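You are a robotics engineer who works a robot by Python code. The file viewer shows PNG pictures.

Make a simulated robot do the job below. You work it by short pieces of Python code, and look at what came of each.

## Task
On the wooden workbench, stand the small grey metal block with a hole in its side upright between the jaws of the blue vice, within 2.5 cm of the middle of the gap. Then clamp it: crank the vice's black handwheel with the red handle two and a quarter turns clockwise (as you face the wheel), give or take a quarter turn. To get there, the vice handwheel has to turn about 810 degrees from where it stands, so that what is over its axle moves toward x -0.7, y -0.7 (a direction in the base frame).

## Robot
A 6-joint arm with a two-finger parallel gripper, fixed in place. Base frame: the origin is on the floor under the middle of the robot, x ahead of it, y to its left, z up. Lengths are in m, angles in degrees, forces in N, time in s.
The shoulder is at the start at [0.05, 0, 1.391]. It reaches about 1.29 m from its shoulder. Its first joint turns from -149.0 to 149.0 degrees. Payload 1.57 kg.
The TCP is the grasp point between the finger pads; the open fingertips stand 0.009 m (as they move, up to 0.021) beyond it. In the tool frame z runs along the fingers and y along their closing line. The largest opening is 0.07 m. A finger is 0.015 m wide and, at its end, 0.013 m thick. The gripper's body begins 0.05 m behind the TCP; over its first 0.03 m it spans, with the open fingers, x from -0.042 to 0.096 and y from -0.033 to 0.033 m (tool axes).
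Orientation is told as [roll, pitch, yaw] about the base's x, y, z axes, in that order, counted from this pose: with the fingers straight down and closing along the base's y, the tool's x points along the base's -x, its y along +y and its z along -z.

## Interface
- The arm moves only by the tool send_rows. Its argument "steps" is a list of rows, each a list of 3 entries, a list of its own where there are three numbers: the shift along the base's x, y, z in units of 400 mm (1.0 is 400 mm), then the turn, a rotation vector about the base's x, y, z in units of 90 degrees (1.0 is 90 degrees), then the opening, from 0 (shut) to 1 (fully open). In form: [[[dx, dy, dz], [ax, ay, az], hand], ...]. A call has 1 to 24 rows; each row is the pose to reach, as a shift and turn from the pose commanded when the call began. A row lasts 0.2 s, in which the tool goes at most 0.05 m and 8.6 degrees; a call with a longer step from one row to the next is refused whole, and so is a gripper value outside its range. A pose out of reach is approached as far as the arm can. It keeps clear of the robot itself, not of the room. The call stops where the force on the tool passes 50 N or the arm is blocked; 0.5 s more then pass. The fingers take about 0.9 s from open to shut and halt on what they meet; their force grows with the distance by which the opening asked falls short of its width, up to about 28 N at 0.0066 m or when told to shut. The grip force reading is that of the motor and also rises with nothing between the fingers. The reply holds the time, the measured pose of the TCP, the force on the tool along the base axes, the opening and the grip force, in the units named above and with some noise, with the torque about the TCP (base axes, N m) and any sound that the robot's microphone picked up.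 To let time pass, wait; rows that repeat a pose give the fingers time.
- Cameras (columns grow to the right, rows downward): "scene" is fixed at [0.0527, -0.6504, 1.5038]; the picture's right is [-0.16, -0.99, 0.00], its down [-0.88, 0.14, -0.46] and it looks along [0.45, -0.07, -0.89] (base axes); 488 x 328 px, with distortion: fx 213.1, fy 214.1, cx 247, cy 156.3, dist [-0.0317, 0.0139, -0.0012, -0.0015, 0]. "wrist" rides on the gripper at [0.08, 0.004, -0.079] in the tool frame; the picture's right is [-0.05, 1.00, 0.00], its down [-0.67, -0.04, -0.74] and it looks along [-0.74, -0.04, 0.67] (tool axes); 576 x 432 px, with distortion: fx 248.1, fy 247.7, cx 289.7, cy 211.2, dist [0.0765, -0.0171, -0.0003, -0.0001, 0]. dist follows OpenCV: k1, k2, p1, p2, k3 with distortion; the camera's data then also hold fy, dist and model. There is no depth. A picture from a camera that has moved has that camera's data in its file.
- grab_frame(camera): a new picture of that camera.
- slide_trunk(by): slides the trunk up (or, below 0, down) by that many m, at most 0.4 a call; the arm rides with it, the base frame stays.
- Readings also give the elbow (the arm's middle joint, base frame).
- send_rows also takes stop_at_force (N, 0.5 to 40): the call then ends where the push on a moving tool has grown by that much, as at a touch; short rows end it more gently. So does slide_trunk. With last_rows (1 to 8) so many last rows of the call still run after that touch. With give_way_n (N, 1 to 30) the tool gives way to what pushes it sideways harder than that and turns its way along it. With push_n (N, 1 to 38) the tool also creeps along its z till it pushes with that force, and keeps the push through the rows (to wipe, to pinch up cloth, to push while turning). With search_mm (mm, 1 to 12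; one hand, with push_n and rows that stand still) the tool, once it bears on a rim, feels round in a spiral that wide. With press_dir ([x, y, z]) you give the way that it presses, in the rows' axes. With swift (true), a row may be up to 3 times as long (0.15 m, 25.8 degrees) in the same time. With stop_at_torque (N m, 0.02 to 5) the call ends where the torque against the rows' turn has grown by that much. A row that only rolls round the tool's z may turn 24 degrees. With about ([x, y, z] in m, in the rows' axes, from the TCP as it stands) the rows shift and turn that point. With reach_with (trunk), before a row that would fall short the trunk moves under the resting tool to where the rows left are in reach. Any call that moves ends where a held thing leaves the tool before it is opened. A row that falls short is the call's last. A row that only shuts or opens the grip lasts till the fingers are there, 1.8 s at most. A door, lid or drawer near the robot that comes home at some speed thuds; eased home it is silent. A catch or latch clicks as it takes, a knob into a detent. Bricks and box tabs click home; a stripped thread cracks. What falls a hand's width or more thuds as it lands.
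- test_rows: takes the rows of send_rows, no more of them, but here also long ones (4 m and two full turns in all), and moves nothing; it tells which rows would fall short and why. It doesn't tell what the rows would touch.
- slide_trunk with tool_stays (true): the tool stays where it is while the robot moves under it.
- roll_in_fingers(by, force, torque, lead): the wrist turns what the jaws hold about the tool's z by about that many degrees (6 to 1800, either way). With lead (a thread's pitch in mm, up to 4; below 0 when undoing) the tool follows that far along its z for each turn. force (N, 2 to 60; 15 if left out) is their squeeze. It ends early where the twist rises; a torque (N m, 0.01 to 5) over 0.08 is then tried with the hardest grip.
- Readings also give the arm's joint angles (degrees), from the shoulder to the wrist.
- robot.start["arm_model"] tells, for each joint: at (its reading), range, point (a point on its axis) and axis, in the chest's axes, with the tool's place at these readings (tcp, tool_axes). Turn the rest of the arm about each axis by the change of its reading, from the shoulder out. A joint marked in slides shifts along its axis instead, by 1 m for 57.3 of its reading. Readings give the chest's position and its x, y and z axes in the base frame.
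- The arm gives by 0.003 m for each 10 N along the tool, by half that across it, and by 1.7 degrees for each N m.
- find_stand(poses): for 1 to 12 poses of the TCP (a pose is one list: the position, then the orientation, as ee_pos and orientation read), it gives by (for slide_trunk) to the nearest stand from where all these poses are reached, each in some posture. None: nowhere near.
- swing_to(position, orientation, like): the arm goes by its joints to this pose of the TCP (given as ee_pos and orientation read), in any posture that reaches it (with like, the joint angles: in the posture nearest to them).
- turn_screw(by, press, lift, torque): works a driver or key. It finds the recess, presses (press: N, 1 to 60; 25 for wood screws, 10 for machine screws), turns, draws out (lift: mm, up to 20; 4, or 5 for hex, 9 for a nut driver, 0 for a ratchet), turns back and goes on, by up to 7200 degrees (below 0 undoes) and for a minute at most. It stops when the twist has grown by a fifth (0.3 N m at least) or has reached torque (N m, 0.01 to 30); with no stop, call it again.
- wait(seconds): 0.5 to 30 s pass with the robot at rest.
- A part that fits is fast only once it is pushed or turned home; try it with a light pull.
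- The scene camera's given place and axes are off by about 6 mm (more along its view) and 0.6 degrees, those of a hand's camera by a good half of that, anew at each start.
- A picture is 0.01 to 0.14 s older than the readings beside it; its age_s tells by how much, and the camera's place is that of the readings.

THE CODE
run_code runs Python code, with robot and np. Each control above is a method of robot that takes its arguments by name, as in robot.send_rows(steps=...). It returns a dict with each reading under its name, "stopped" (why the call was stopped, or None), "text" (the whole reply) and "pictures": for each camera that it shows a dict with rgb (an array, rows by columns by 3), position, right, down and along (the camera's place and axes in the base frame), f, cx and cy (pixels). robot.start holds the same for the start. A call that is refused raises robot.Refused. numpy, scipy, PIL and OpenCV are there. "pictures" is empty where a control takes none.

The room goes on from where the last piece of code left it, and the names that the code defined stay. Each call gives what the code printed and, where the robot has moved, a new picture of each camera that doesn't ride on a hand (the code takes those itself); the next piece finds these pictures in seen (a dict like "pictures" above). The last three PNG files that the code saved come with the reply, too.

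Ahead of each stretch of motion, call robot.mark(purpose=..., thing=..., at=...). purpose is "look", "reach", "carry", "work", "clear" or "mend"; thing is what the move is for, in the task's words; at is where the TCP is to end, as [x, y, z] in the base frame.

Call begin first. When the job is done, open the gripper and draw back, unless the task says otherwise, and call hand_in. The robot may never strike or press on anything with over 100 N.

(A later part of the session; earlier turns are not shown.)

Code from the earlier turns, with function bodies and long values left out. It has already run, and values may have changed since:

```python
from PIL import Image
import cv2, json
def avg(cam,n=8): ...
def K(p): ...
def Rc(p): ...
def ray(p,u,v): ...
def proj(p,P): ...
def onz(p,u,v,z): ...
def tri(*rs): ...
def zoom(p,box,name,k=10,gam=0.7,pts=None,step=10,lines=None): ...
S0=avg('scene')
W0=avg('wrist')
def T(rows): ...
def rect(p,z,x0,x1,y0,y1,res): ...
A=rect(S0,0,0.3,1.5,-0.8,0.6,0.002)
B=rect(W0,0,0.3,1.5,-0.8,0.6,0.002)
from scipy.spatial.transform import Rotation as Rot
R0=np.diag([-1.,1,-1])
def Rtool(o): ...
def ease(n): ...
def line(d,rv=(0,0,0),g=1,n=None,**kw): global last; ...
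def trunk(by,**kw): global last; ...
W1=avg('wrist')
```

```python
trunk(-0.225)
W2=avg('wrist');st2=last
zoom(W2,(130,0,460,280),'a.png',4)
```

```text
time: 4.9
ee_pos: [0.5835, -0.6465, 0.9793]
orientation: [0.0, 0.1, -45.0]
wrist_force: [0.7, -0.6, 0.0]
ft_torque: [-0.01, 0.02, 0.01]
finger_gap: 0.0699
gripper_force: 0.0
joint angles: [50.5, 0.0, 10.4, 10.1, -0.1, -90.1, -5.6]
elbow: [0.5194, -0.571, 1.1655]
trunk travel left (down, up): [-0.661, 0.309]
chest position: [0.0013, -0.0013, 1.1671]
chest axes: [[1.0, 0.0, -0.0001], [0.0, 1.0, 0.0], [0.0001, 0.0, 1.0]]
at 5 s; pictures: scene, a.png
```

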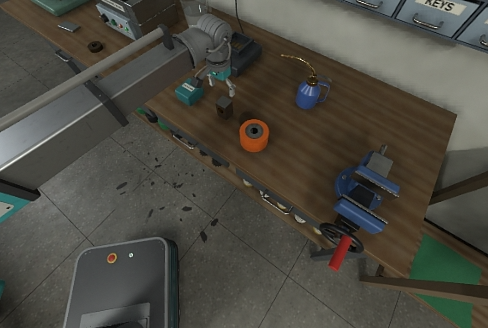

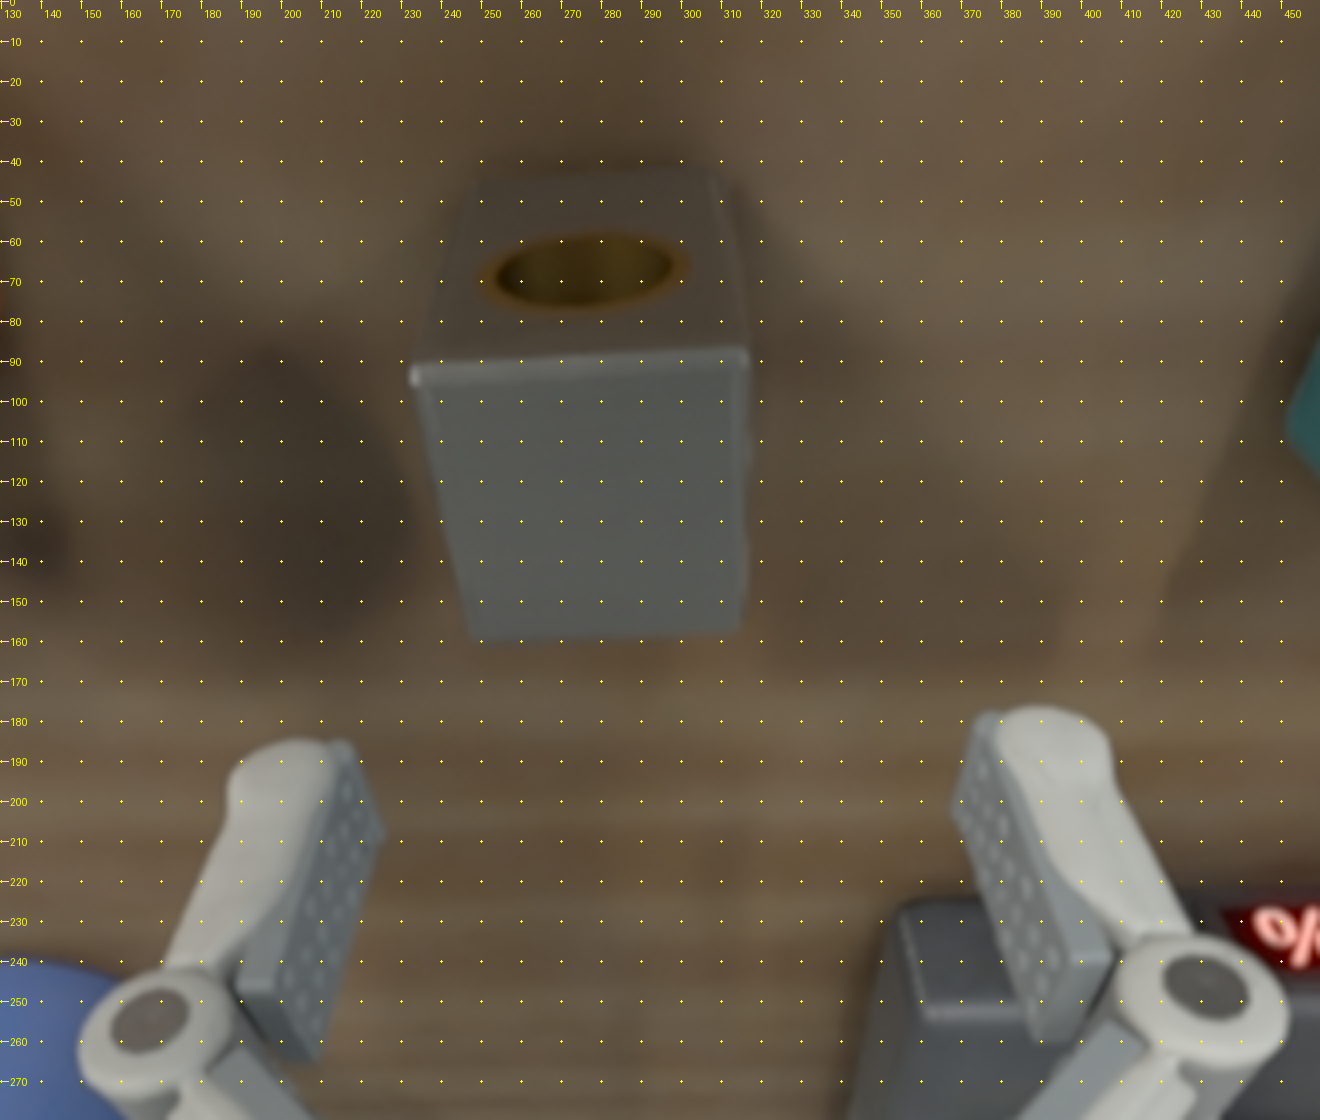

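```python
from scipy.optimize import least_squares
views={'S':S0,'W0':W0,'W1':W1,'W2':W2}
obs={'far':{'S':(222.7,95.2),'W0':(255.8,184.2),'W1':(303.8,42.3),'W2':(315,157.5)},
'right':{'S':(231.7,100.2),'W0':(237.7,172.2),'W1':(267.3,45),'W2':(247,160.8)},
'near':{'S':(224.2,108),'W0':(251,157.7),'W2':(231.8,92.8)},
'left':{'S':(215,102.6),'W0':(269.2,171),'W2':(317.3,88.5)},
'bnear':{'S':(226,119.7),'W0':(254,137),'W2':(247,44)},
'bleft':{'S':(217.3,114.5),'W0':(271,149),'W2':(310,41)},
'hole':{'S':(220,110),'W0':(261.3,155.6),'W2':(275.7,67)},
'roll':{'S':(253.8,130.3),'W0':(180.2,99.7)},
'led':{'S':(228,69.5),'W0':(253.3,223.5),'W1':(357.4,131.7)},
'tealnear':{'S':(187.5,98),'W0':(321,184)},'label':{'S':(188,86.8),'W0':(318.3,202.4)},
'knuckle':{'S':(199.8,75.7),'W0':(167,254.8)},
'spout':{'S':(281,54.5),'W0':(133,247)},
'corner':{'S':(456.3,114.3),'W1':(52,247)}}
# floor matches
gA=A.mean(2);gB=B.mean(2);floor=[]
for (c,r_) in [(203,390),(330,310),(410,410),(318,397),(468,455),(105,138),(205,220),(480,385)]:
    t=gA[r_-22:r_+23,c-22:c+23];sr=gB[r_-32:r_+33,c-32:c+33]
    m=cv2.matchTemplate(sr,t,cv2.TM_CCOEFF_NORMED);m2=cv2.resize(m,None,fx=10,fy=10,interpolation=cv2.INTER_CUBIC);j,i=np.unravel_index(m2.argmax(),m2.shape)
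    dj=(j+.5)/10-.5-10;di=(i+.5)/10-.5-10
    Pa=[1.5-.002*r_,0.6-.002*c,0];Pb=[1.5-.002*(r_+dj),0.6-.002*(c+di),0]
    print(c,r_,round(di,1),round(dj,1),round(float(m.max()),2))
    if m.max()>.7: obs[f'floor{c}']={'S':tuple(proj(S0,Pa)[0]),'W0':tuple(proj(W0,Pb)[0])}
def corr(p,x):
    R=Rc(p);q=dict(p);R2=Rot.from_rotvec(x[3:6]).as_matrix()@R
    q['position']=np.array(p['position'])+R.T@x[:3];q['right'],q['down'],q['along']=R2;return q
def BA(extra=None):
    names=list(obs);wv=[v for v in views if v[0]=='W']
    P0=np.array([tri(*[ray(views[v],*uv) for v,uv in obs[n].items()])[0] for n in names])
    n0=12+6*len(wv)
    def cams(x):
        c={v:corr(views[v],x[:6]) for v in views if v[0]=='S'}
        for i,v in enumerate(wv): c[v]=corr(views[v],x[6:12]+x[12+6*i:18+6*i])
        return c
    def f(x):
        c=cams(x);P=x[n0:].reshape(-1,3);r=[x[:3]/[.004,.004,.006],x[3:6]/np.radians(.4),x[6:9]/.0025,x[9:12]/np.radians(.25)]
        for i in range(len(wv)): r+=[x[12+6*i:15+6*i]/.0006,x[15+6*i:18+6*i]/np.radians(.12)]
        for n,p in zip(names,P):
            for v,uv in obs[n].items(): r.append((proj(c[v],p)[0]-uv)/(.4 if v[0]=='S' else .6))
            if n.startswith('floor'): r.append([p[2]/.001])
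        if extra: r.append(extra(dict(zip(names,P))))
        return np.concatenate(r)
    s=least_squares(f,np.r_[np.zeros(n0),P0.ravel()],loss='soft_l1',x_scale=.003)
    print('cost',s.cost,'scene',s.x[:3],np.degrees(s.x[3:6]),'wrist',s.x[6:9],np.degrees(s.x[9:12]))
    return cams(s.x),dict(zip(names,s.x[n0:].reshape(-1,3))),s.x
C,P,X=BA()
for k,v in P.items(): print(k,v)
a=np.array([1,-1,0])/2**.5; b=np.array([1,1,0])/2**.5; ez=np.array([0,0,1.])
def ab(p): p=np.array(p); return np.array([p@a,p@b,p[2]])
def xy(q): return q[0]*a+q[1]*b+q[2]*ez
for k in ['far','right','near','left','bnear','bleft']: print(k,ab(P[k]))
print(np.mean([P[k] for k in ['far','right','near','left']],0))
for z in (0.98,1.0,1.02):
    print(z,[ab(onz(C['S'],*uv,z))[:2] for uv in [(354.5,171.3),(398.3,196.8),(342.8,193.7),(387.8,222)]])
for uv in [(165,116),(218.5,152),(305,211),(362,248.5),(404,275),(49,40),(456,114),(409,280)]: print(uv,ab(onz(C['S'],*uv,0.867)))
for uv in [(343.5,176.5),(378.3,197)]: print('bolt',ab(onz(C['S'],*uv,0.89)))
```

```text
203 390 1.3 2.6 0.99
330 310 0.4 3.4 0.97
410 410 -0.4 2.2 0.98
318 397 0.3 2.4 0.98
468 455 -0.7 1.6 0.98
105 138 2.6 5.6 0.89
205 220 1.6 4.4 0.92
480 385 -0.6 2.4 0.97
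cost 9.486941963783748 scene [-0.004  -0.0023  0.0039] [ 0.0006  0.014  -0.0588] wrist [-0.0019 -0.0011 -0.0016] [ 0.3796 -0.0682 -0.0836]
far [ 0.6022 -0.6457  0.9306]
right [ 0.5713 -0.6757  0.9319]
near [ 0.5421 -0.6463  0.9315]
left [ 0.5734 -0.6167  0.929 ]
bnear [ 0.5411 -0.6439  0.8663]
bleft [ 0.571  -0.6152  0.8645]
hole [ 0.5559 -0.6299  0.9063]
roll [ 0.4447 -0.7313  0.9188]
led [ 0.7691 -0.6819  0.8936]
tealnear [ 0.631  -0.5178  0.9069]
label [ 0.6809 -0.5221  0.9118]
knuckle [ 0.3593 -0.6122  1.2374]
spout [ 0.6363 -0.851   1.0427]
corner [ 0.4361 -1.5304  0.855 ]
floor203 [ 0.7243  0.1961 -0.    ]
floor330 [ 0.8836 -0.0573  0.    ]
floor410 [ 0.684  -0.2168  0.    ]
floor318 [ 0.7101 -0.0334  0.    ]
floor468 [ 0.5946 -0.3328 -0.    ]
floor105 [1.2276 0.3925 0.    ]
floor205 [1.0637 0.1925 0.    ]
floor480 [ 0.7337 -0.3569  0.    ]
far [ 0.8823 -0.0308  0.9306]
right [ 0.8817 -0.0738  0.9319]
near [ 0.8403 -0.0736  0.9315]
left [ 0.8416 -0.0306  0.929 ]
bnear [ 0.8379 -0.0727  0.8663]
bleft [ 0.8388 -0.0312  0.8645]
[ 0.5723 -0.6461  0.9308]
0.98 [array([ 0.8477, -0.5192]), array([ 0.8475, -0.6392]), array([ 0.7719, -0.5194]), array([ 0.7706, -0.6384])]
1.0 [array([ 0.8343, -0.5153]), array([ 0.834 , -0.6306]), array([ 0.7614, -0.5154]), array([ 0.7601, -0.6299])]
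1.02 [array([ 0.8209, -0.5113]), array([ 0.8206, -0.6221]), array([ 0.7509, -0.5115]), array([ 0.7497, -0.6214])]
(165, 116) [0.7195 0.1209 0.867 ]
(218.5, 152) [ 0.7191 -0.1373  0.867 ]
(305, 211) [ 0.7161 -0.4717  0.867 ]
(362, 248.5) [ 0.7175 -0.6518  0.867 ]
(404, 275) [ 0.7211 -0.7687  0.867 ]
(49, 40) [0.7119 0.8958 0.867 ]
(456, 114) [ 1.3753 -0.7659  0.867 ]
(409, 280) [ 0.7172 -0.783   0.867 ]
bolt [ 0.8714 -0.5157  0.89  ]
bolt [ 0.872  -0.6283  0.89  ]
at 5 s; pictures: none, as the robot has not moved
```

```python
robot.mark(purpose='reach',thing='small grey metal block',at=[0.5723,-0.6461,0.918])
line([0.5723-0.5833,-0.6461+0.6468,0],n=2)
trunk(-0.061)
last=robot.send_rows(steps=[[[0,0,0],[0,0,0],0]]);print(last['text'])
W3=avg('wrist');st3=last
zoom(W3,(0,0,576,432),'a.png',2,step=50)
for z in (0.93,0.94,0.95,0.96): print(z,[ab(onz(C['S'],*uv,z))[:2] for uv in [(358,184),(374,193.5),(368.5,208),(351,196)]])
```

```text
time: 5.6
ee_pos: [0.5718, -0.6461, 0.9796]
orientation: [-0.1, 0.1, -44.8]
wrist_force: [-0.4, 0.2, -0.3]
ft_torque: [0.02, 0.0, 0.0]
finger_gap: 0.0699
gripper_force: 0.0
joint angles: [51.1, 0.0, 10.2, 9.9, -0.1, -90.1, -6.1]
elbow: [0.5109, -0.5673, 1.1664]
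joints allow a turn about the tool's z of: [170.0, -160.0]
trunk travel left (down, up): [-0.661, 0.309]
chest position: [0.0012, -0.0013, 1.167]
chest axes: [[1.0, 0.0, 0.0], [0.0, 1.0, 0.0], [0.0, 0.0, 1.0]]
time: 6.9
ee_pos: [0.5707, -0.6451, 0.9194]
orientation: [-0.1, 0.1, -44.8]
wrist_force: [-1.3, -0.2, 0.0]
ft_torque: [0.0, 0.04, 0.02]
finger_gap: 0.0699
gripper_force: 0.1
joint angles: [51.1, 0.0, 10.2, 9.9, -0.1, -90.1, -6.2]
elbow: [0.5103, -0.5677, 1.105]
trunk travel left (down, up): [-0.6, 0.37]
chest position: [0.0005, -0.0003, 1.1059]
chest axes: [[1.0, 0.0, 0.0], [0.0, 1.0, 0.0], [0.0, 0.0, 1.0]]
time: 8.1
ee_pos: [0.5707, -0.6453, 0.9194]
orientation: [-0.1, 0.2, -44.9]
wrist_force: [-0.1, -0.5, 1.1]
mean force: [0.15, 0.04, 0.42]
ft_torque: [-0.05, -0.01, 0.03]
finger_gap: 0.0441
gripper_force: 27.8
joint angles: [51.1, 0.0, 10.2, 9.9, -0.1, -90.1, -6.2]
elbow: [0.5103, -0.5677, 1.105]
joints allow a turn about the tool's z of: [170.0, -160.0]
trunk travel left (down, up): [-0.6, 0.37]
chest position: [0.0005, -0.0003, 1.1059]
chest axes: [[1.0, 0.0, 0.0], [0.0, 1.0, 0.0], [0.0, 0.0, 1.0]]
0.93 [array([ 0.8502, -0.5529]), array([ 0.8501, -0.6009]), array([ 0.8022, -0.6035]), array([ 0.8055, -0.5507])]
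0.94 [array([ 0.844 , -0.5505]), array([ 0.844 , -0.5977]), array([ 0.7968, -0.6002]), array([ 0.8001, -0.5484])]
0.95 [array([ 0.8378, -0.5481]), array([ 0.8378, -0.5945]), array([ 0.7915, -0.5969]), array([ 0.7947, -0.546 ])]
0.96 [array([ 0.8317, -0.5458]), array([ 0.8316, -0.5913]), array([ 0.7862, -0.5937]), array([ 0.7893, -0.5437])]
at 8 s; pictures: scene, a.png
```

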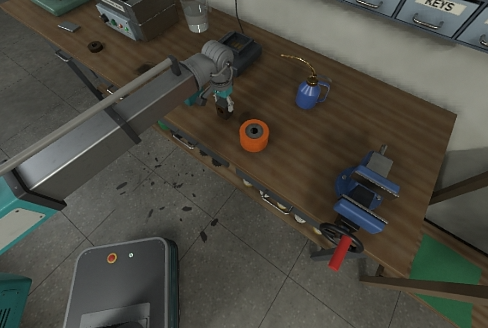

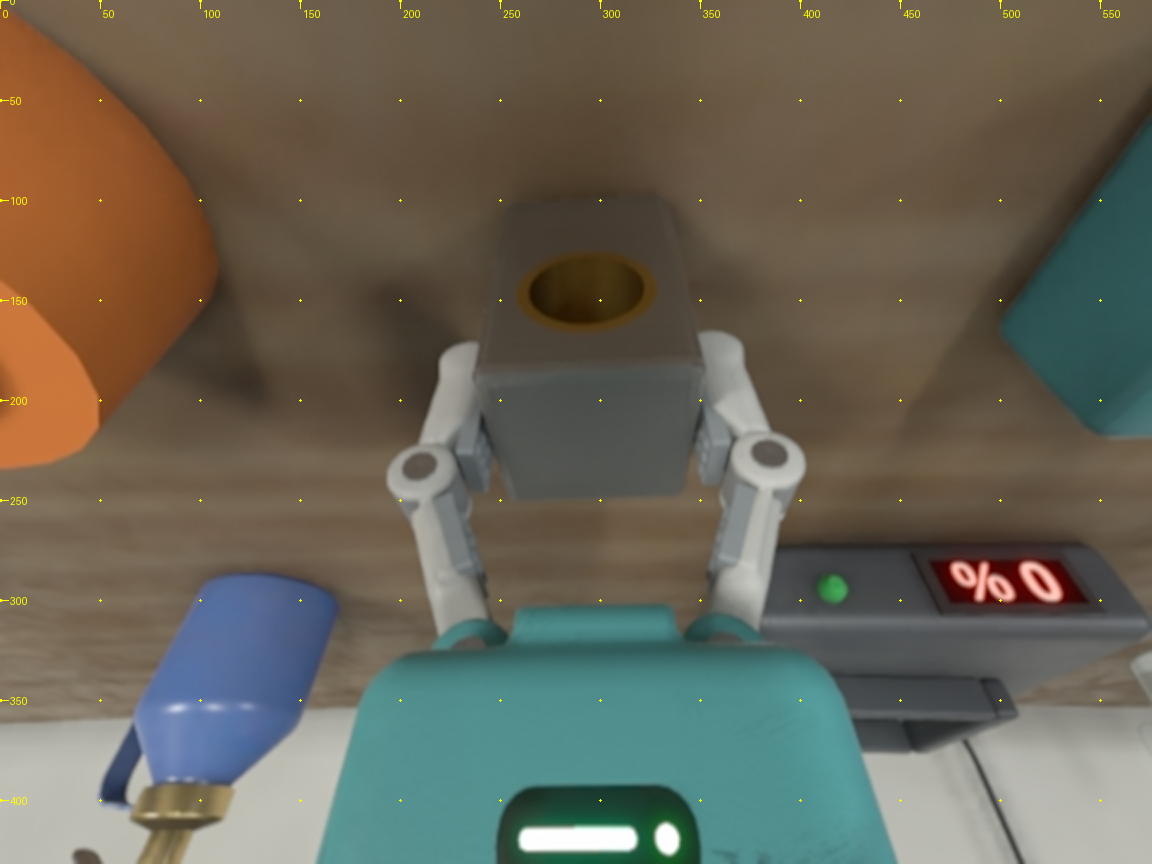

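```python
tgt=xy([0.803,-0.573,1.005])
robot.mark(purpose='carry',thing='small grey metal block',at=list(tgt))
trunk(0.19)
line([tgt[0]-0.5715,tgt[1]+0.6457,0],g=0)
W4=avg('wrist');st4=last;S4=avg('scene')
zoom(W4,(0,0,576,432),'a.png',2,step=50)
zoom(S4,(280,100,440,290),'b.png',6)
```

```text
time: 10.8
ee_pos: [0.5706, -0.647, 1.1114]
orientation: [-0.1, 0.2, -44.9]
wrist_force: [-0.3, 0.1, -5.8]
ft_torque: [-0.01, -0.01, -0.02]
finger_gap: 0.0441
gripper_force: 27.5
joint angles: [51.1, 0.0, 10.2, 9.9, -0.1, -90.1, -6.2]
elbow: [0.5074, -0.5683, 1.2975]
trunk travel left (down, up): [-0.79, 0.18]
chest position: [0.0003, -0.0004, 1.2959]
chest axes: [[1.0, 0.0, -0.0005], [0.0, 1.0, 0.0004], [0.0005, -0.0004, 1.0]]
time: 14.8
ee_pos: [0.1614, -0.9737, 1.1094]
orientation: [-0.1, 0.2, -44.9]
wrist_force: [0.4, -0.6, -6.8]
ft_torque: [-0.02, 0.02, -0.02]
finger_gap: 0.0441
gripper_force: 27.9
joint angles: [83.4, 0.0, 14.5, 14.2, -0.2, -90.1, -38.5]
elbow: [0.1528, -0.8752, 1.2989]
joints allow a turn about the tool's z of: [210.0, -130.0]
trunk travel left (down, up): [-0.79, 0.18]
chest position: [-0.0002, -0.0007, 1.2959]
chest axes: [[1.0, 0.0, 0.0], [0.0, 1.0, 0.0006], [0.0, -0.0006, 1.0]]
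at 15 s; pictures: scene, a.png, b.png
```

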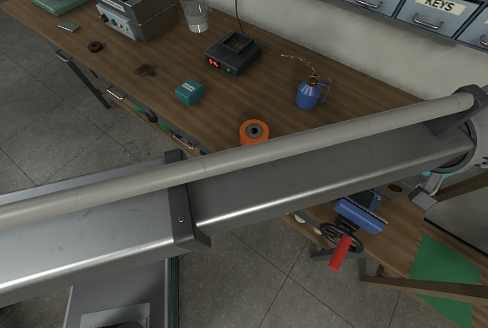

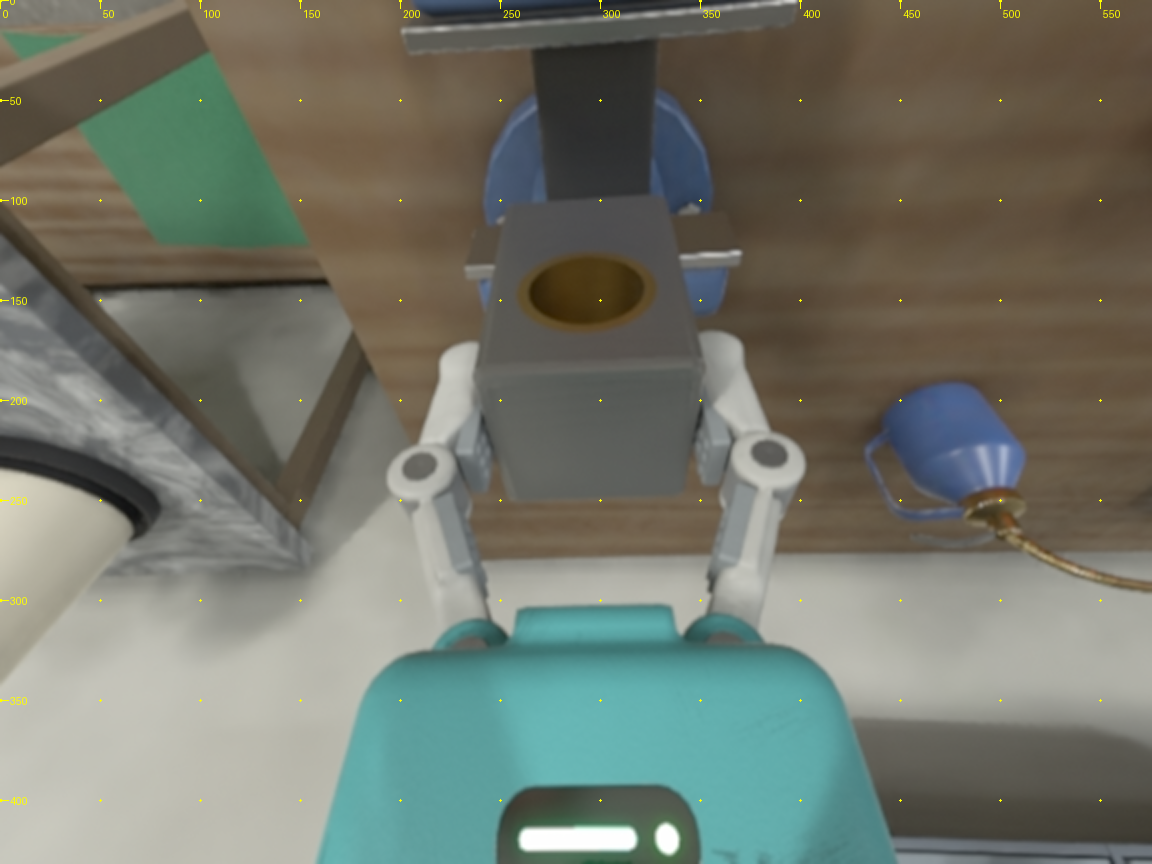

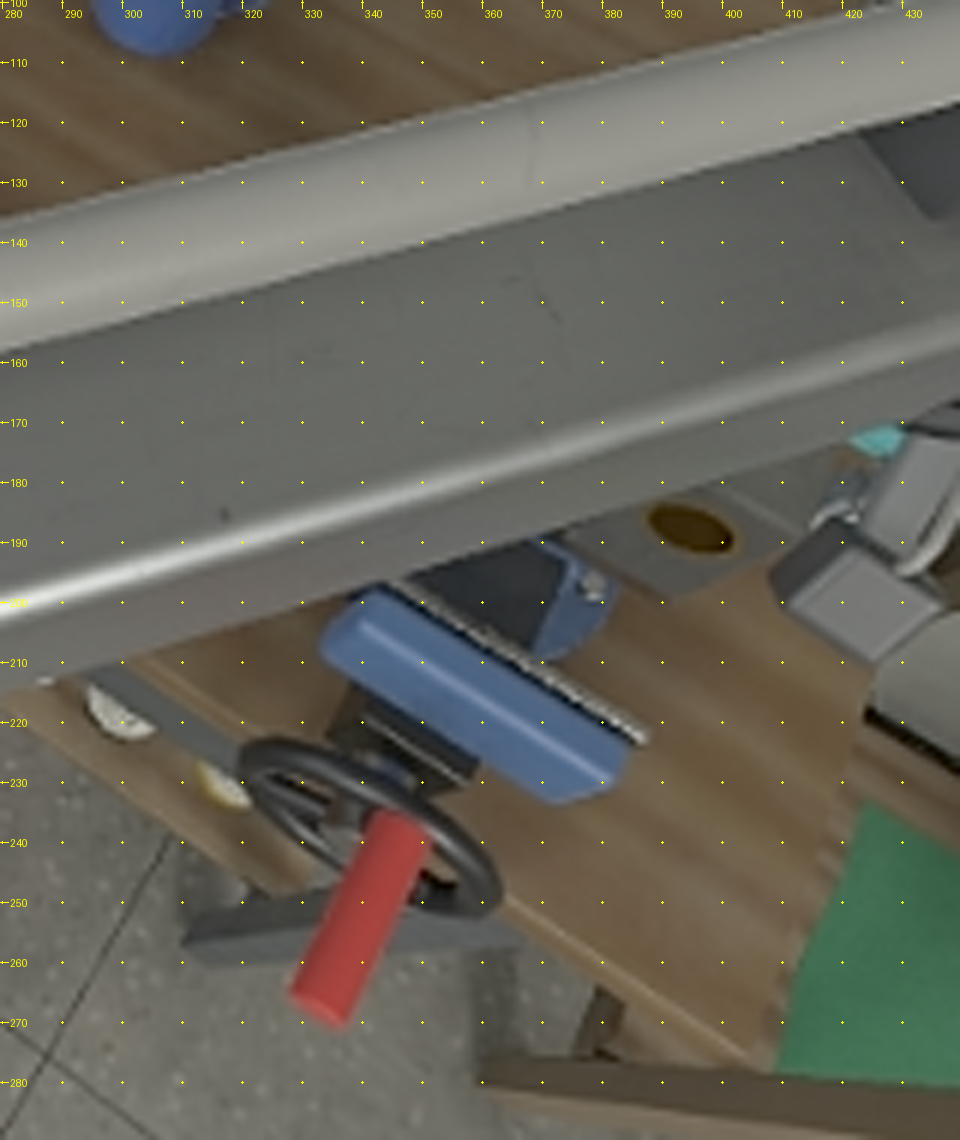

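```python
zoom(W4,(185,0,415,170),'a.png',6)
zoom(S0,(330,160,410,235),'b.png',14,step=5)
zoom(S0,(340,160,488,328),'c.png',6)
```

```text
at 15 s; pictures: a.png, b.png, c.png
```

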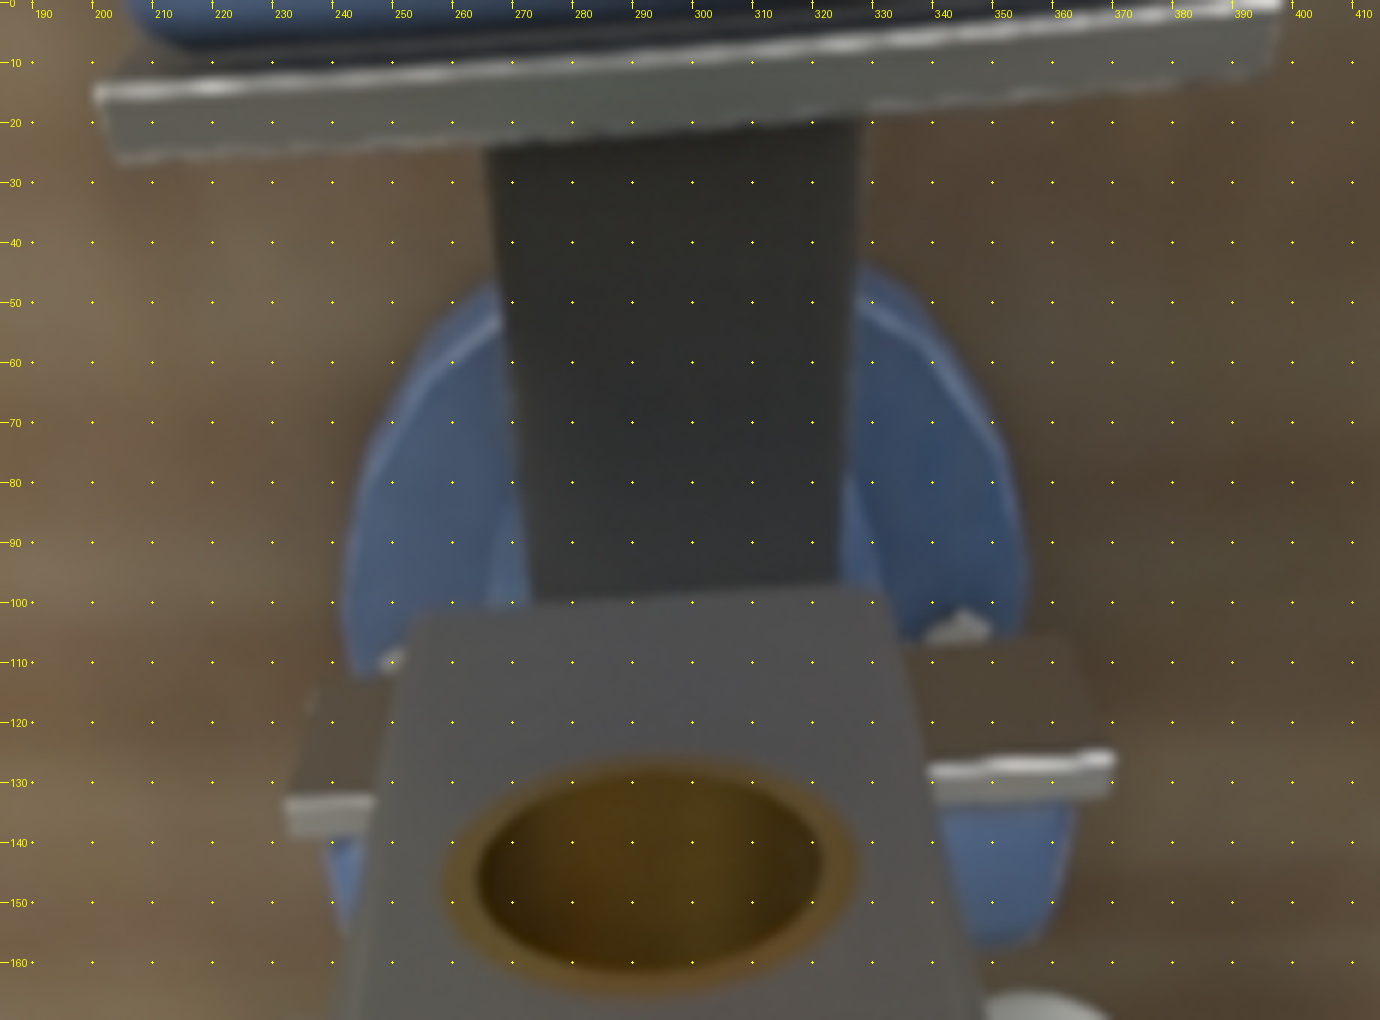

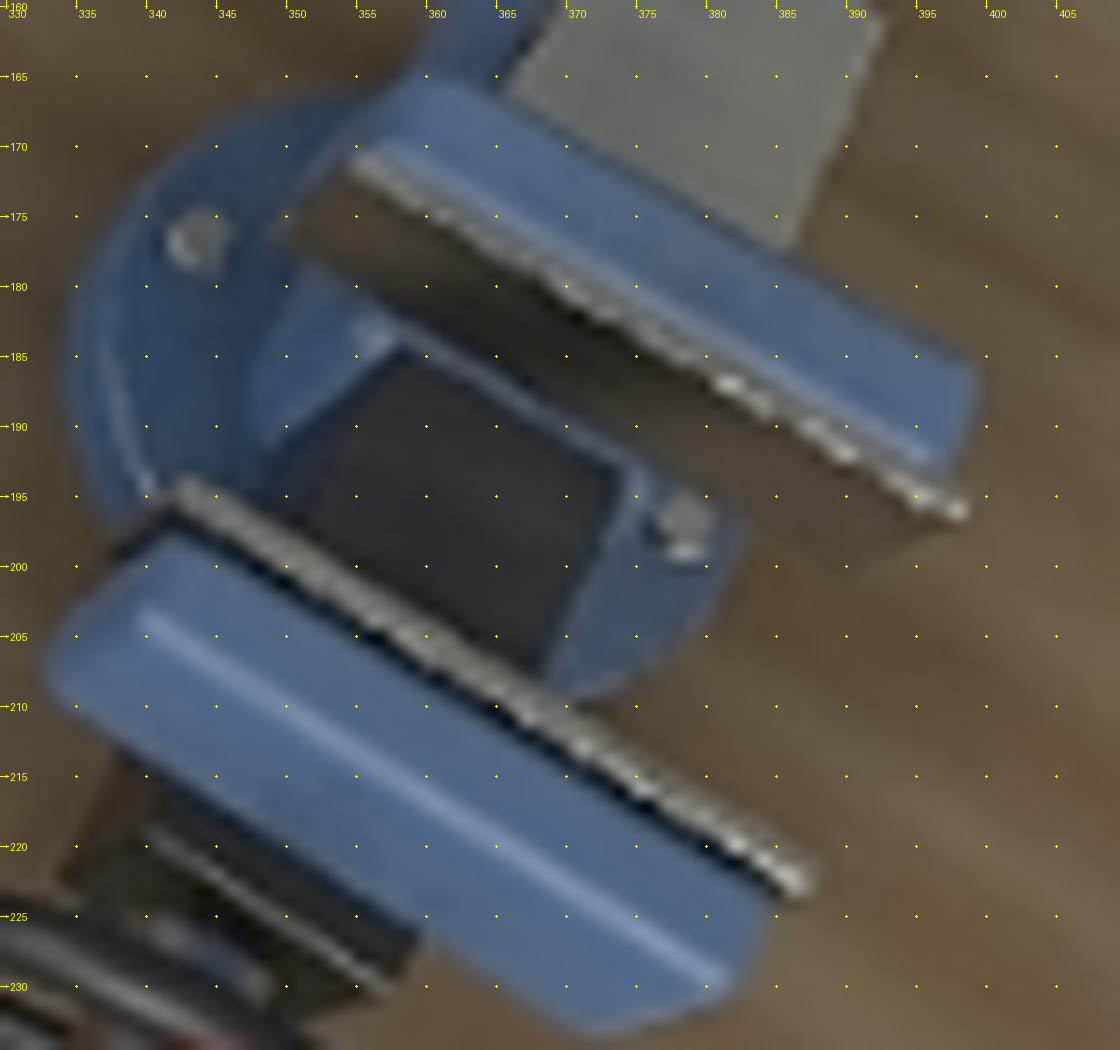

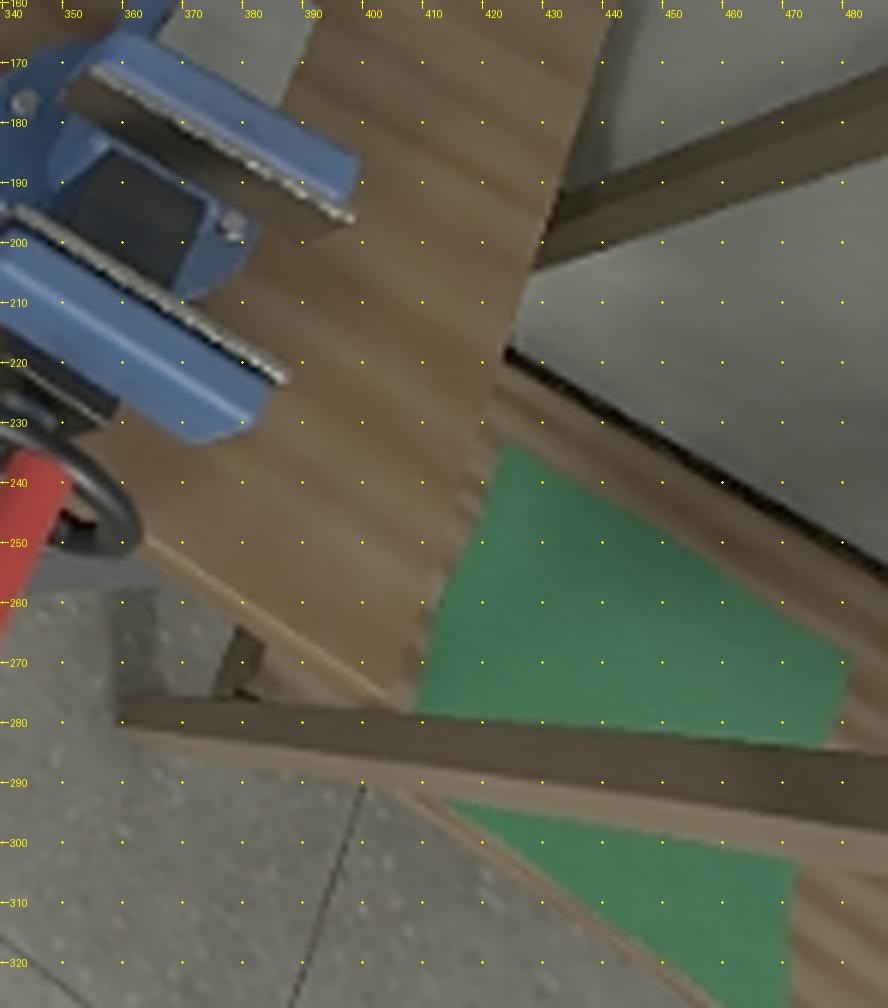

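```python
views['W3']=W3;views['W4']=W4
obs['led']['W3']=(416,294)
obs.update({'fL':{'S':(354.3,171.6),'W4':(370.7,125.3)},'fR':{'S':(398.4,197),'W4':(231.7,133)},
'mL':{'S':(342.5,193.4),'W4':(396.5,11.7)},'mR':{'S':(388,221.7),'W4':(203.5,27.3)},
'fLb':{'S':(349,176.5),'W4':(362.5,105.5)},'fRb':{'S':(390,201),'W4':(238,113)},
'mat':{'S':(424,232.7),'W4':(153,122)} if False else obs['corner']})
del obs['mat']
C,P,X=BA()
for k in ['far','right','near','left','bnear','bleft','fL','fR','mL','mR','fLb','fRb']: print(k,ab(P[k]))
print('tcp',ab(st3['ee_pos']),ab(st4['ee_pos']))
for z in (0.94,0.95,0.96,0.97): print(z,'S',[ab(onz(C['S'],*uv,z))[:2] for uv in [(358,184.2),(374,193.5),(368.2,207.5)]],'W',[ab(onz(C['W4'],*uv,z))[:2] for uv in [(265.5,25),(273,99),(328.5,21),(324.5,95)]])
print('leg',ab(onz(C['S'],359,277,0)),ab(onz(C['S'],360,283,0)))
for z in (0.9,0.95,1.0,1.05): print(z,ab(onz(C['W4'],157,283,z)),ab(onz(C['W4'],0,150,z)))
```

```text
cost 11.009161335083151 scene [-0.0043 -0.0042  0.0082] [ 0.0245  0.0219 -0.0739] wrist [-0.0023 -0.0009 -0.0013] [ 0.3951 -0.0136 -0.1177]
far [ 0.8822 -0.0316  0.9316]
right [ 0.8815 -0.0743  0.933 ]
near [ 0.8403 -0.074   0.9327]
left [ 0.8415 -0.0314  0.9303]
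bnear [ 0.8381 -0.0732  0.8677]
bleft [ 0.8389 -0.032   0.866 ]
fL [ 0.8314 -0.5117  1.0031]
fR [ 0.8293 -0.6243  1.0072]
mL [ 0.7612 -0.5111  1.0027]
mR [ 0.7628 -0.6269  0.9987]
fLb [ 0.8311 -0.5122  0.9703]
fRb [ 0.829  -0.6235  0.9749]
tcp [ 0.8598 -0.0528  0.9194] [ 0.8026 -0.5744  1.1094]
0.94 S [array([ 0.8441, -0.5477]), array([ 0.8446, -0.5944]), array([ 0.7986, -0.5957])] W [array([ 0.7759, -0.5937]), array([ 0.834 , -0.5939]), array([ 0.7763, -0.5431]), array([ 0.8331, -0.543 ])]
0.95 S [array([ 0.8379, -0.5453]), array([ 0.8385, -0.5912]), array([ 0.7932, -0.5925])] W [array([ 0.7738, -0.5928]), array([ 0.8295, -0.593 ]), array([ 0.7741, -0.5443]), array([ 0.8286, -0.5441])]
0.96 S [array([ 0.8318, -0.5429]), array([ 0.8323, -0.588 ]), array([ 0.7879, -0.5893])] W [array([ 0.7716, -0.5919]), array([ 0.8251, -0.5921]), array([ 0.7719, -0.5454]), array([ 0.8242, -0.5452])]
0.97 S [array([ 0.8256, -0.5406]), array([ 0.8261, -0.5847]), array([ 0.7826, -0.586 ])] W [array([ 0.7694, -0.591 ]), array([ 0.8206, -0.5912]), array([ 0.7697, -0.5465]), array([ 0.8197, -0.5464])]
leg [ 0.8527 -1.0181  0.    ] [ 0.8258 -1.0361  0.    ]
0.9 [ 1.303 -0.938  0.9  ] [ 0.907  -0.9602  0.9   ]
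0.95 [ 1.2028 -0.8748  0.95  ] [ 0.8751 -0.8932  0.95  ]
1.0 [ 1.1026 -0.8117  1.    ] [ 0.8432 -0.8262  1.    ]
1.05 [ 1.0025 -0.7485  1.05  ] [ 0.8112 -0.7592  1.05  ]
at 15 s; pictures: none, as the robot has not moved
```

```python
tgt=xy([0.797,-0.5685,1.002])
robot.mark(purpose='carry',thing='small grey metal block',at=list(tgt))
line(xy([0.797-0.8028,-0.5685+0.574,0]),g=0,n=2)
trunk(-0.094)
trunk(-0.022,stop_at_force=4)
W5=avg('wrist');st5=last;S5=avg('scene')
zoom(W5,(0,0,576,432),'a.png',2,step=50)
zoom(S5,(280,100,440,290),'b.png',6)
```

```text
time: 15.8
ee_pos: [0.1625, -0.9658, 1.1085]
orientation: [-0.1, 0.2, -44.9]
wrist_force: [0.1, 0.2, -5.3]
ft_torque: [-0.02, 0.0, 0.0]
finger_gap: 0.0441
gripper_force: 28.0
joint angles: [83.3, 0.0, 14.2, 14.0, -0.2, -90.1, -38.4]
elbow: [0.1532, -0.8653, 1.2955]
joints allow a turn about the tool's z of: [210.0, -130.0]
trunk travel left (down, up): [-0.79, 0.18]
chest position: [-0.0002, -0.0006, 1.2959]
chest axes: [[1.0, 0.0, 0.0], [0.0, 1.0, 0.0006], [0.0, -0.0006, 1.0]]
time: 17.4
ee_pos: [0.163, -0.9651, 1.0167]
orientation: [0.0, 0.2, -44.9]
wrist_force: [-0.7, -0.6, -5.0]
ft_torque: [-0.01, 0.02, 0.02]
finger_gap: 0.0441
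gripper_force: 28.0
joint angles: [83.3, 0.0, 14.2, 14.0, -0.1, -90.1, -38.4]
elbow: [0.1507, -0.8671, 1.2045]
trunk travel left (down, up): [-0.696, 0.274]
chest position: [0.0004, 0.0004, 1.2037]
chest axes: [[1.0, 0.0, 0.0], [0.0, 1.0, 0.0005], [0.0, -0.0005, 1.0]]
time: 18.9
ee_pos: [0.162, -0.9649, 1.0083]
orientation: [-0.1, 0.2, -44.9]
wrist_force: [-0.9, 0.7, -5.4]
ft_torque: [-0.05, -0.04, 0.01]
finger_gap: 0.0441
gripper_force: 27.8
joint angles: [83.3, 0.0, 14.2, 14.0, -0.2, -90.1, -38.4]
elbow: [0.1514, -0.8672, 1.1951]
trunk travel left (down, up): [-0.688, 0.282]
chest position: [0.0007, -0.0003, 1.195]
chest axes: [[1.0, 0.0, 0.0001], [0.0, 1.0, 0.0001], [-0.0001, -0.0001, 1.0]]
stopped: the force on the tool changed by as much as was asked; the commanded pose is now the measured one
at 19 s; pictures: scene, a.png, b.png
```

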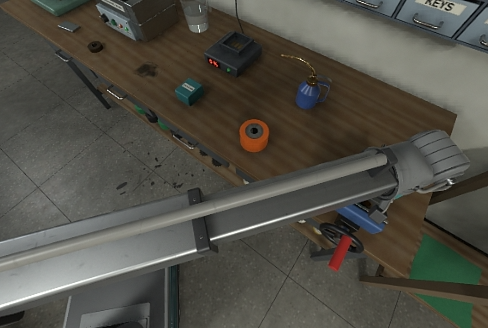

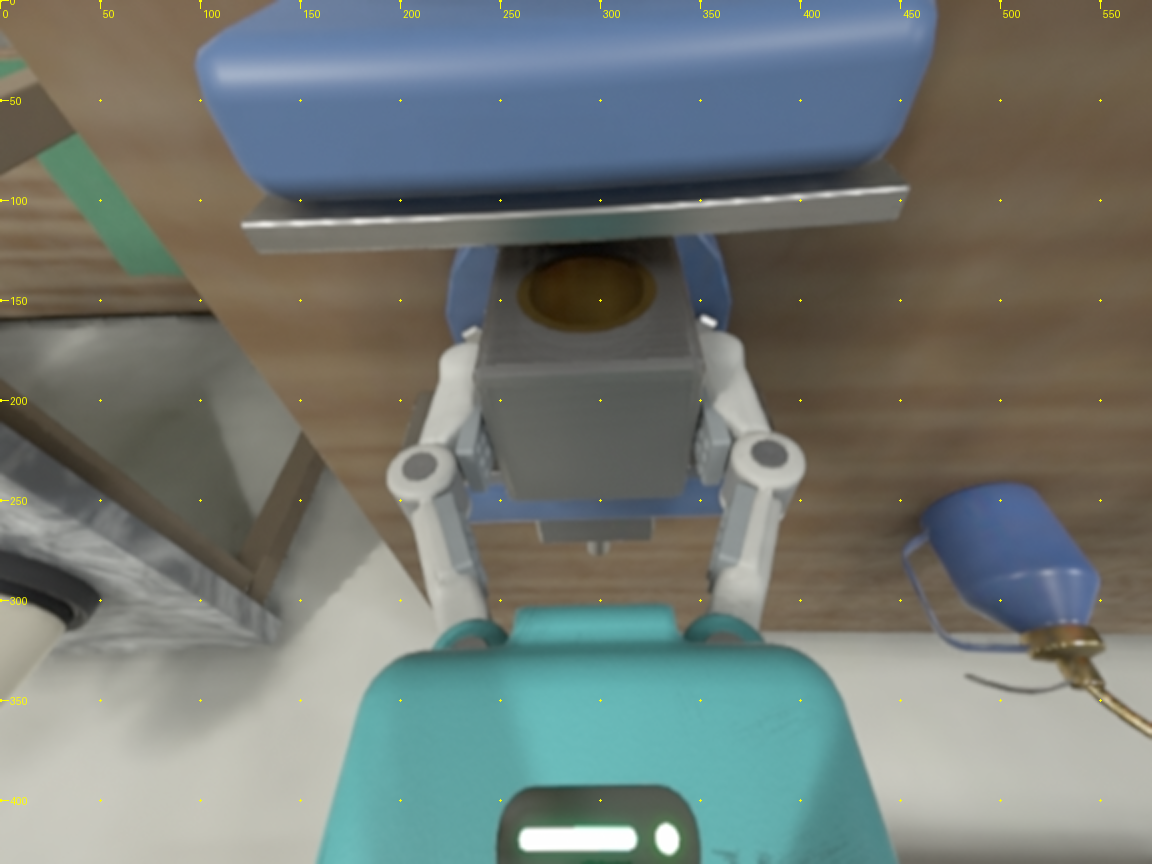

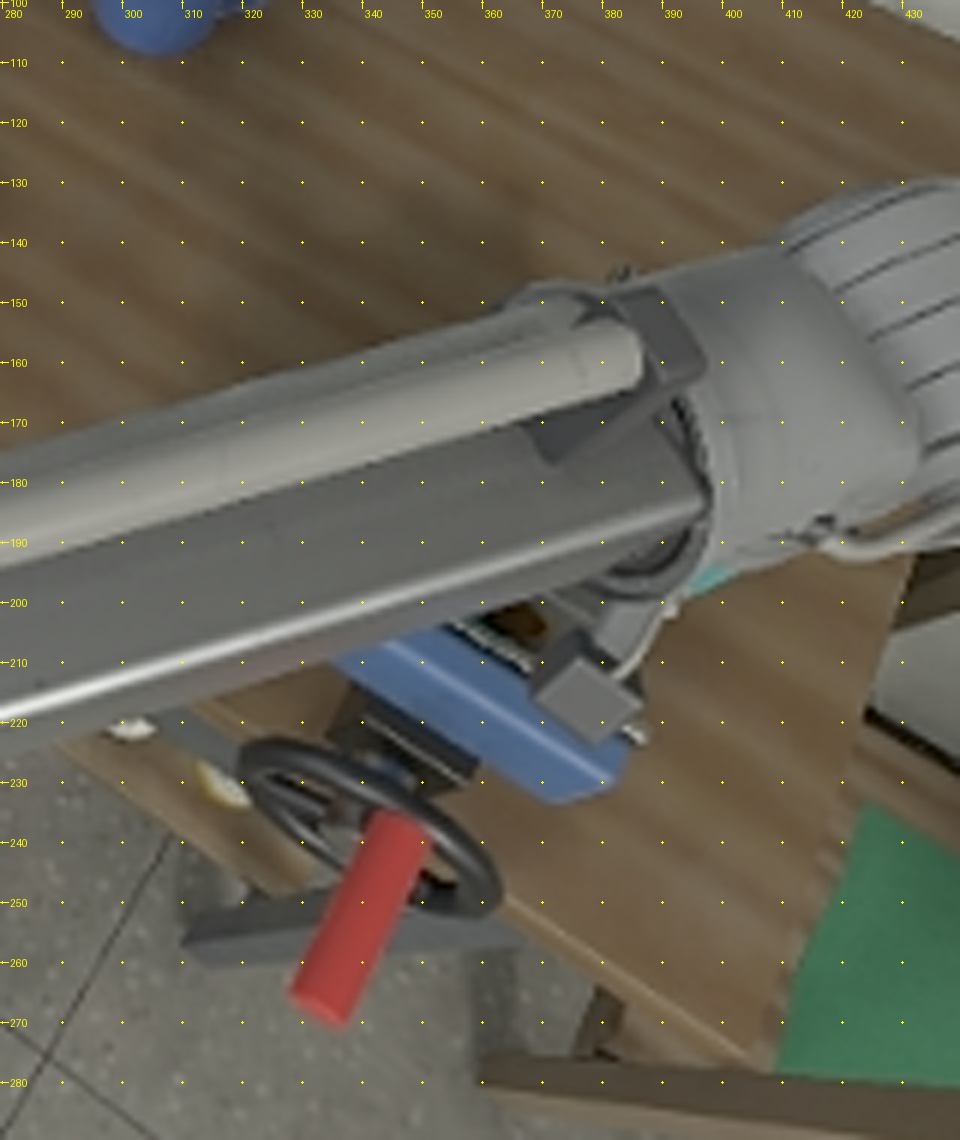

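```python
views['W5']=W5
obs['mL']['W5']=(449.5,108.5);obs['mR']['W5']=(130,126.5)
obs['standc']={'W4':(157,283),'W5':(141,321)}
C,P,X=BA()
for k in ['fL','fR','mL','mR','fLb','fRb','standc']: print(k,ab(P[k]))
trunk(-0.002)
print(np.mean([robot.grab_frame(camera='wrist').get('wrist_force',[np.nan]*3) for i in range(6)],0))
```

```text
cost 12.442485708980973 scene [-0.0042 -0.0037  0.0071] [ 0.0123  0.0143 -0.0069] wrist [-0.002  -0.001  -0.0016] [ 0.4051 -0.0113 -0.0664]
fL [ 0.8307 -0.5122  1.0042]
fR [ 0.8265 -0.6234  1.0119]
mL [ 0.7608 -0.5117  1.0034]
mR [ 0.7615 -0.626   1.0036]
fLb [ 0.8303 -0.5128  0.9715]
fRb [ 0.8271 -0.623   0.9785]
standc [ 1.3937 -0.9948  0.856 ]
time: 19.5
ee_pos: [0.1629, -0.9655, 1.0072]
orientation: [-0.1, -0.1, -45.0]
wrist_force: [0.3, 0.2, -1.7]
ft_torque: [-0.09, 0.0, -0.01]
finger_gap: 0.0441
gripper_force: 27.1
joint angles: [83.3, 0.0, 14.2, 13.9, -0.1, -89.9, -38.3]
elbow: [0.1538, -0.8643, 1.1918]
trunk travel left (down, up): [-0.686, 0.284]
chest position: [-0.0002, 0.0005, 1.1929]
chest axes: [[1.0, 0.0, 0.0001], [0.0, 1.0, 0.0002], [-0.0001, -0.0002, 1.0]]
[nan nan nan]
at 20 s; pictures: scene
```

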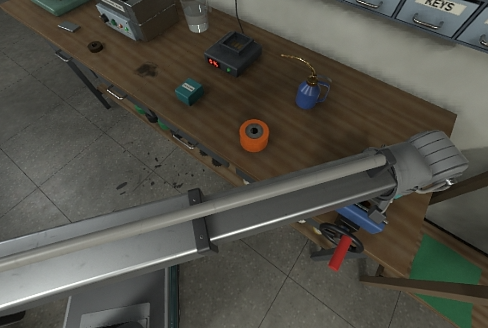

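```python
def onb(p,u,v,bb):
    o,d=ray(p,u,v); return ab(o+d*(bb-o@b)/(d@b))
def ona(p,u,v,aa):
    o,d=ray(p,u,v); return ab(o+d*(aa-o@a)/(d@a))
Sc=C['S']
print('cam',ab(Sc['position']))
for uv in [(384,146),(381,153),(341,237.5),(345,228)]: print(uv,onb(Sc,*uv,-0.5688))
print(ab(tri(ray(Sc,384.3,145.5),ray(C['W5'],299,273))[0]))
zoom(S0,(310,210,375,278),'a.png',16,step=5,gam=.6)
```

```text
cam [ 0.5    -0.4154  1.4992]
(384, 146) [ 1.0181 -0.5688  0.9293]
(381, 153) [ 0.9853 -0.5688  0.9327]
(341, 237.5) [ 0.6867 -0.5688  0.9417]
(345, 228) [ 0.7155 -0.5688  0.9365]
[ 1.0201 -0.5687  0.9294]
at 20 s; pictures: a.png
```

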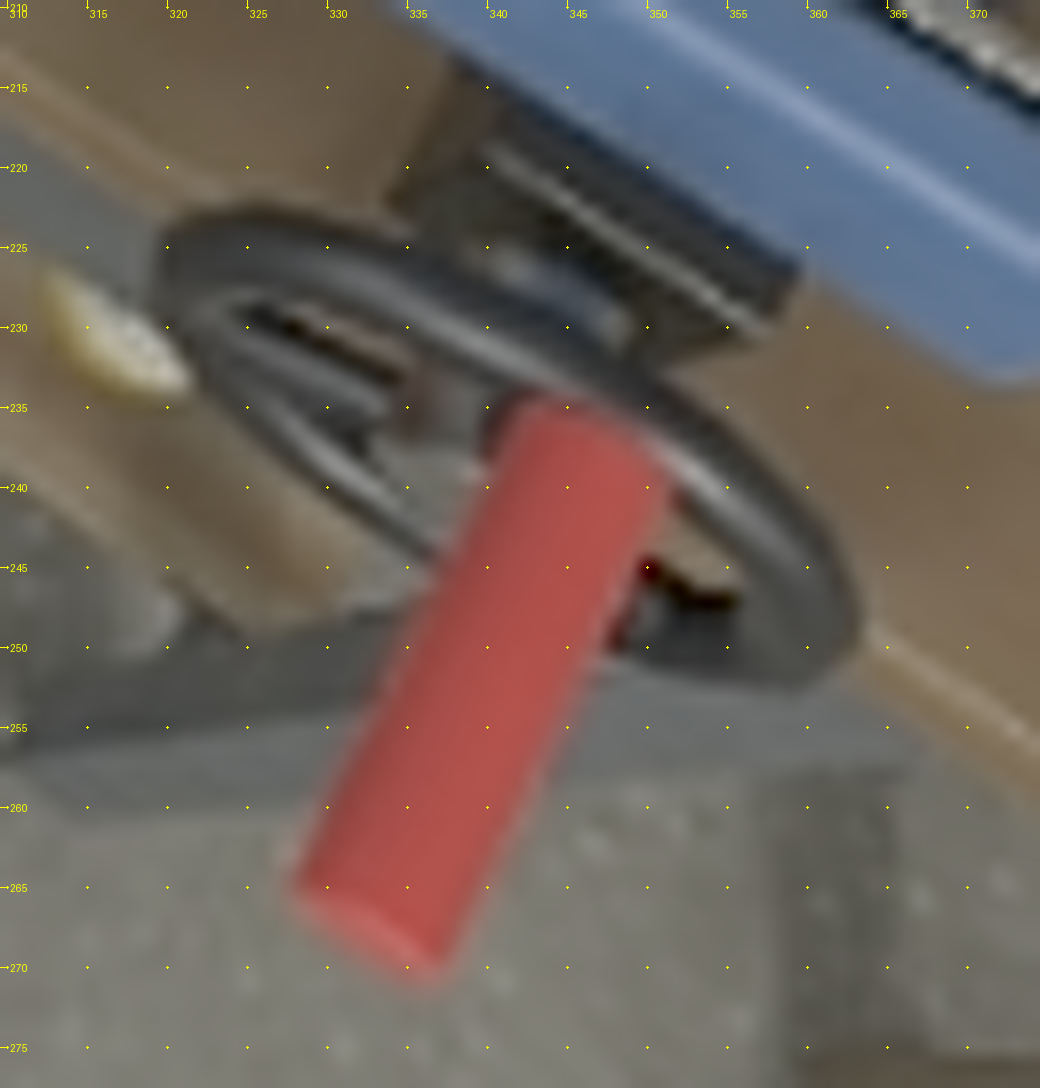

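```python
def rab(p,u,v):
    o,d=ray(p,u,v); return ab(o),ab(d)
rim=[(319.3,227),(320,223.9),(325,222.4),(330,222.9),(335,224.4),(350,233),(355,237),(360,242.5),(363.4,248.5),(361.5,251.7),(358,252.7),(352,252),(335,245.2),(330,241.7),(325,237.5),(321.5,233)]
th=np.linspace(0,2*np.pi,1440)
def dcirc(o,d,c,R):
    Q=np.stack([np.full_like(th,c[0]),c[1]+R*np.cos(th),c[2]+R*np.sin(th)],1); return np.linalg.norm(np.cross(Q-o,d),axis=1).min()
rr=[rab(Sc,*uv) for uv in rim]
s=least_squares(lambda x:[dcirc(o,d,[x[0],-0.5688,x[1]],x[2])-x[3] for o,d in rr],[0.688,0.935,0.055,0.006],x_scale=.001);print(s.x,np.abs(s.fun).max())
for z in (0.97,0.98,0.99):
    print(z,[ab(onz(Sc,*uv,z))[:2] for uv in [(341.3,235),(351.5,240.5),(327.7,265),(337.6,270.3)]])
```

```text
[0.6877 0.9317 0.0471 0.0082] 0.001617983183391426
0.97 [array([ 0.6828, -0.5592]), array([ 0.6855, -0.5842]), array([ 0.6062, -0.5616]), array([ 0.6095, -0.5844])]
0.98 [array([ 0.6793, -0.5565]), array([ 0.682, -0.581]), array([ 0.6042, -0.5588]), array([ 0.6074, -0.5812])]
0.99 [array([ 0.6759, -0.5538]), array([ 0.6785, -0.5778]), array([ 0.6022, -0.5561]), array([ 0.6053, -0.578 ])]
at 20 s; pictures: none, as the robot has not moved
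```

```python
Lw=0.1861
robot.mark(purpose='clear',thing='small grey metal block',at=[0.163,-0.9655,1.052])
last=robot.send_rows(steps=[[[0,0,0],[0,0,0],1]]);print(last['text'])
trunk(0.046)
W6=avg('wrist');st6=last
zoom(W6,(0,0,576,432),'a.png',2,step=50)
q0=ab(last['ee_pos']);print(q0)
rows=[]
for s in ease(14):
    ph=np.radians(90-90*s)
    wa=q0[0]+(0.619-q0[0])*s; wb=q0[1]+(-0.515+Lw-q0[1])*s
    d=np.array([wa-q0[0],wb-Lw*np.cos(ph)-q0[1],Lw-Lw*np.sin(ph)])
    rows.append([list(xy(d)/.4),list(-a*s),1-0.2*s])
T(rows);print(max(np.linalg.norm(np.diff([r[0] for r in rows],axis=0),axis=1))*.4)
```

```text
time: 20.5
ee_pos: [0.1615, -0.9637, 1.0052]
orientation: [-0.1, -0.1, -45.0]
wrist_force: [0.2, -1.0, -0.6]
mean force: [-0.22, -0.21, -0.16]
ft_torque: [0.0, 0.0, -0.02]
finger_gap: 0.0698
gripper_force: 0.1
joint angles: [83.3, 0.0, 14.2, 13.9, -0.1, -89.9, -38.3]
elbow: [0.1485, -0.8657, 1.1941]
joints allow a turn about the tool's z of: [210.0, -130.0]
trunk travel left (down, up): [-0.686, 0.284]
chest position: [0.0005, -0.0001, 1.1921]
chest axes: [[1.0, 0.0, 0.0001], [0.0, 1.0, 0.0001], [-0.0001, -0.0001, 1.0]]
time: 21.6
ee_pos: [0.1624, -0.9657, 1.0509]
orientation: [-0.1, -0.1, -45.0]
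wrist_force: [0.4, -0.2, 0.4]
ft_torque: [0.03, -0.01, -0.01]
finger_gap: 0.0698
gripper_force: 0.0
joint angles: [83.3, 0.0, 14.2, 13.9, -0.1, -89.9, -38.4]
elbow: [0.1488, -0.8647, 1.239]
trunk travel left (down, up): [-0.732, 0.238]
chest position: [0.0003, -0.0006, 1.2378]
chest axes: [[1.0, 0.0, 0.0], [0.0, 1.0, 0.0001], [0.0, -0.0001, 1.0]]
[ 0.7977 -0.568   1.0509]
every row is in reach
0.02784886676440562
at 22 s; pictures: scene, a.png
```

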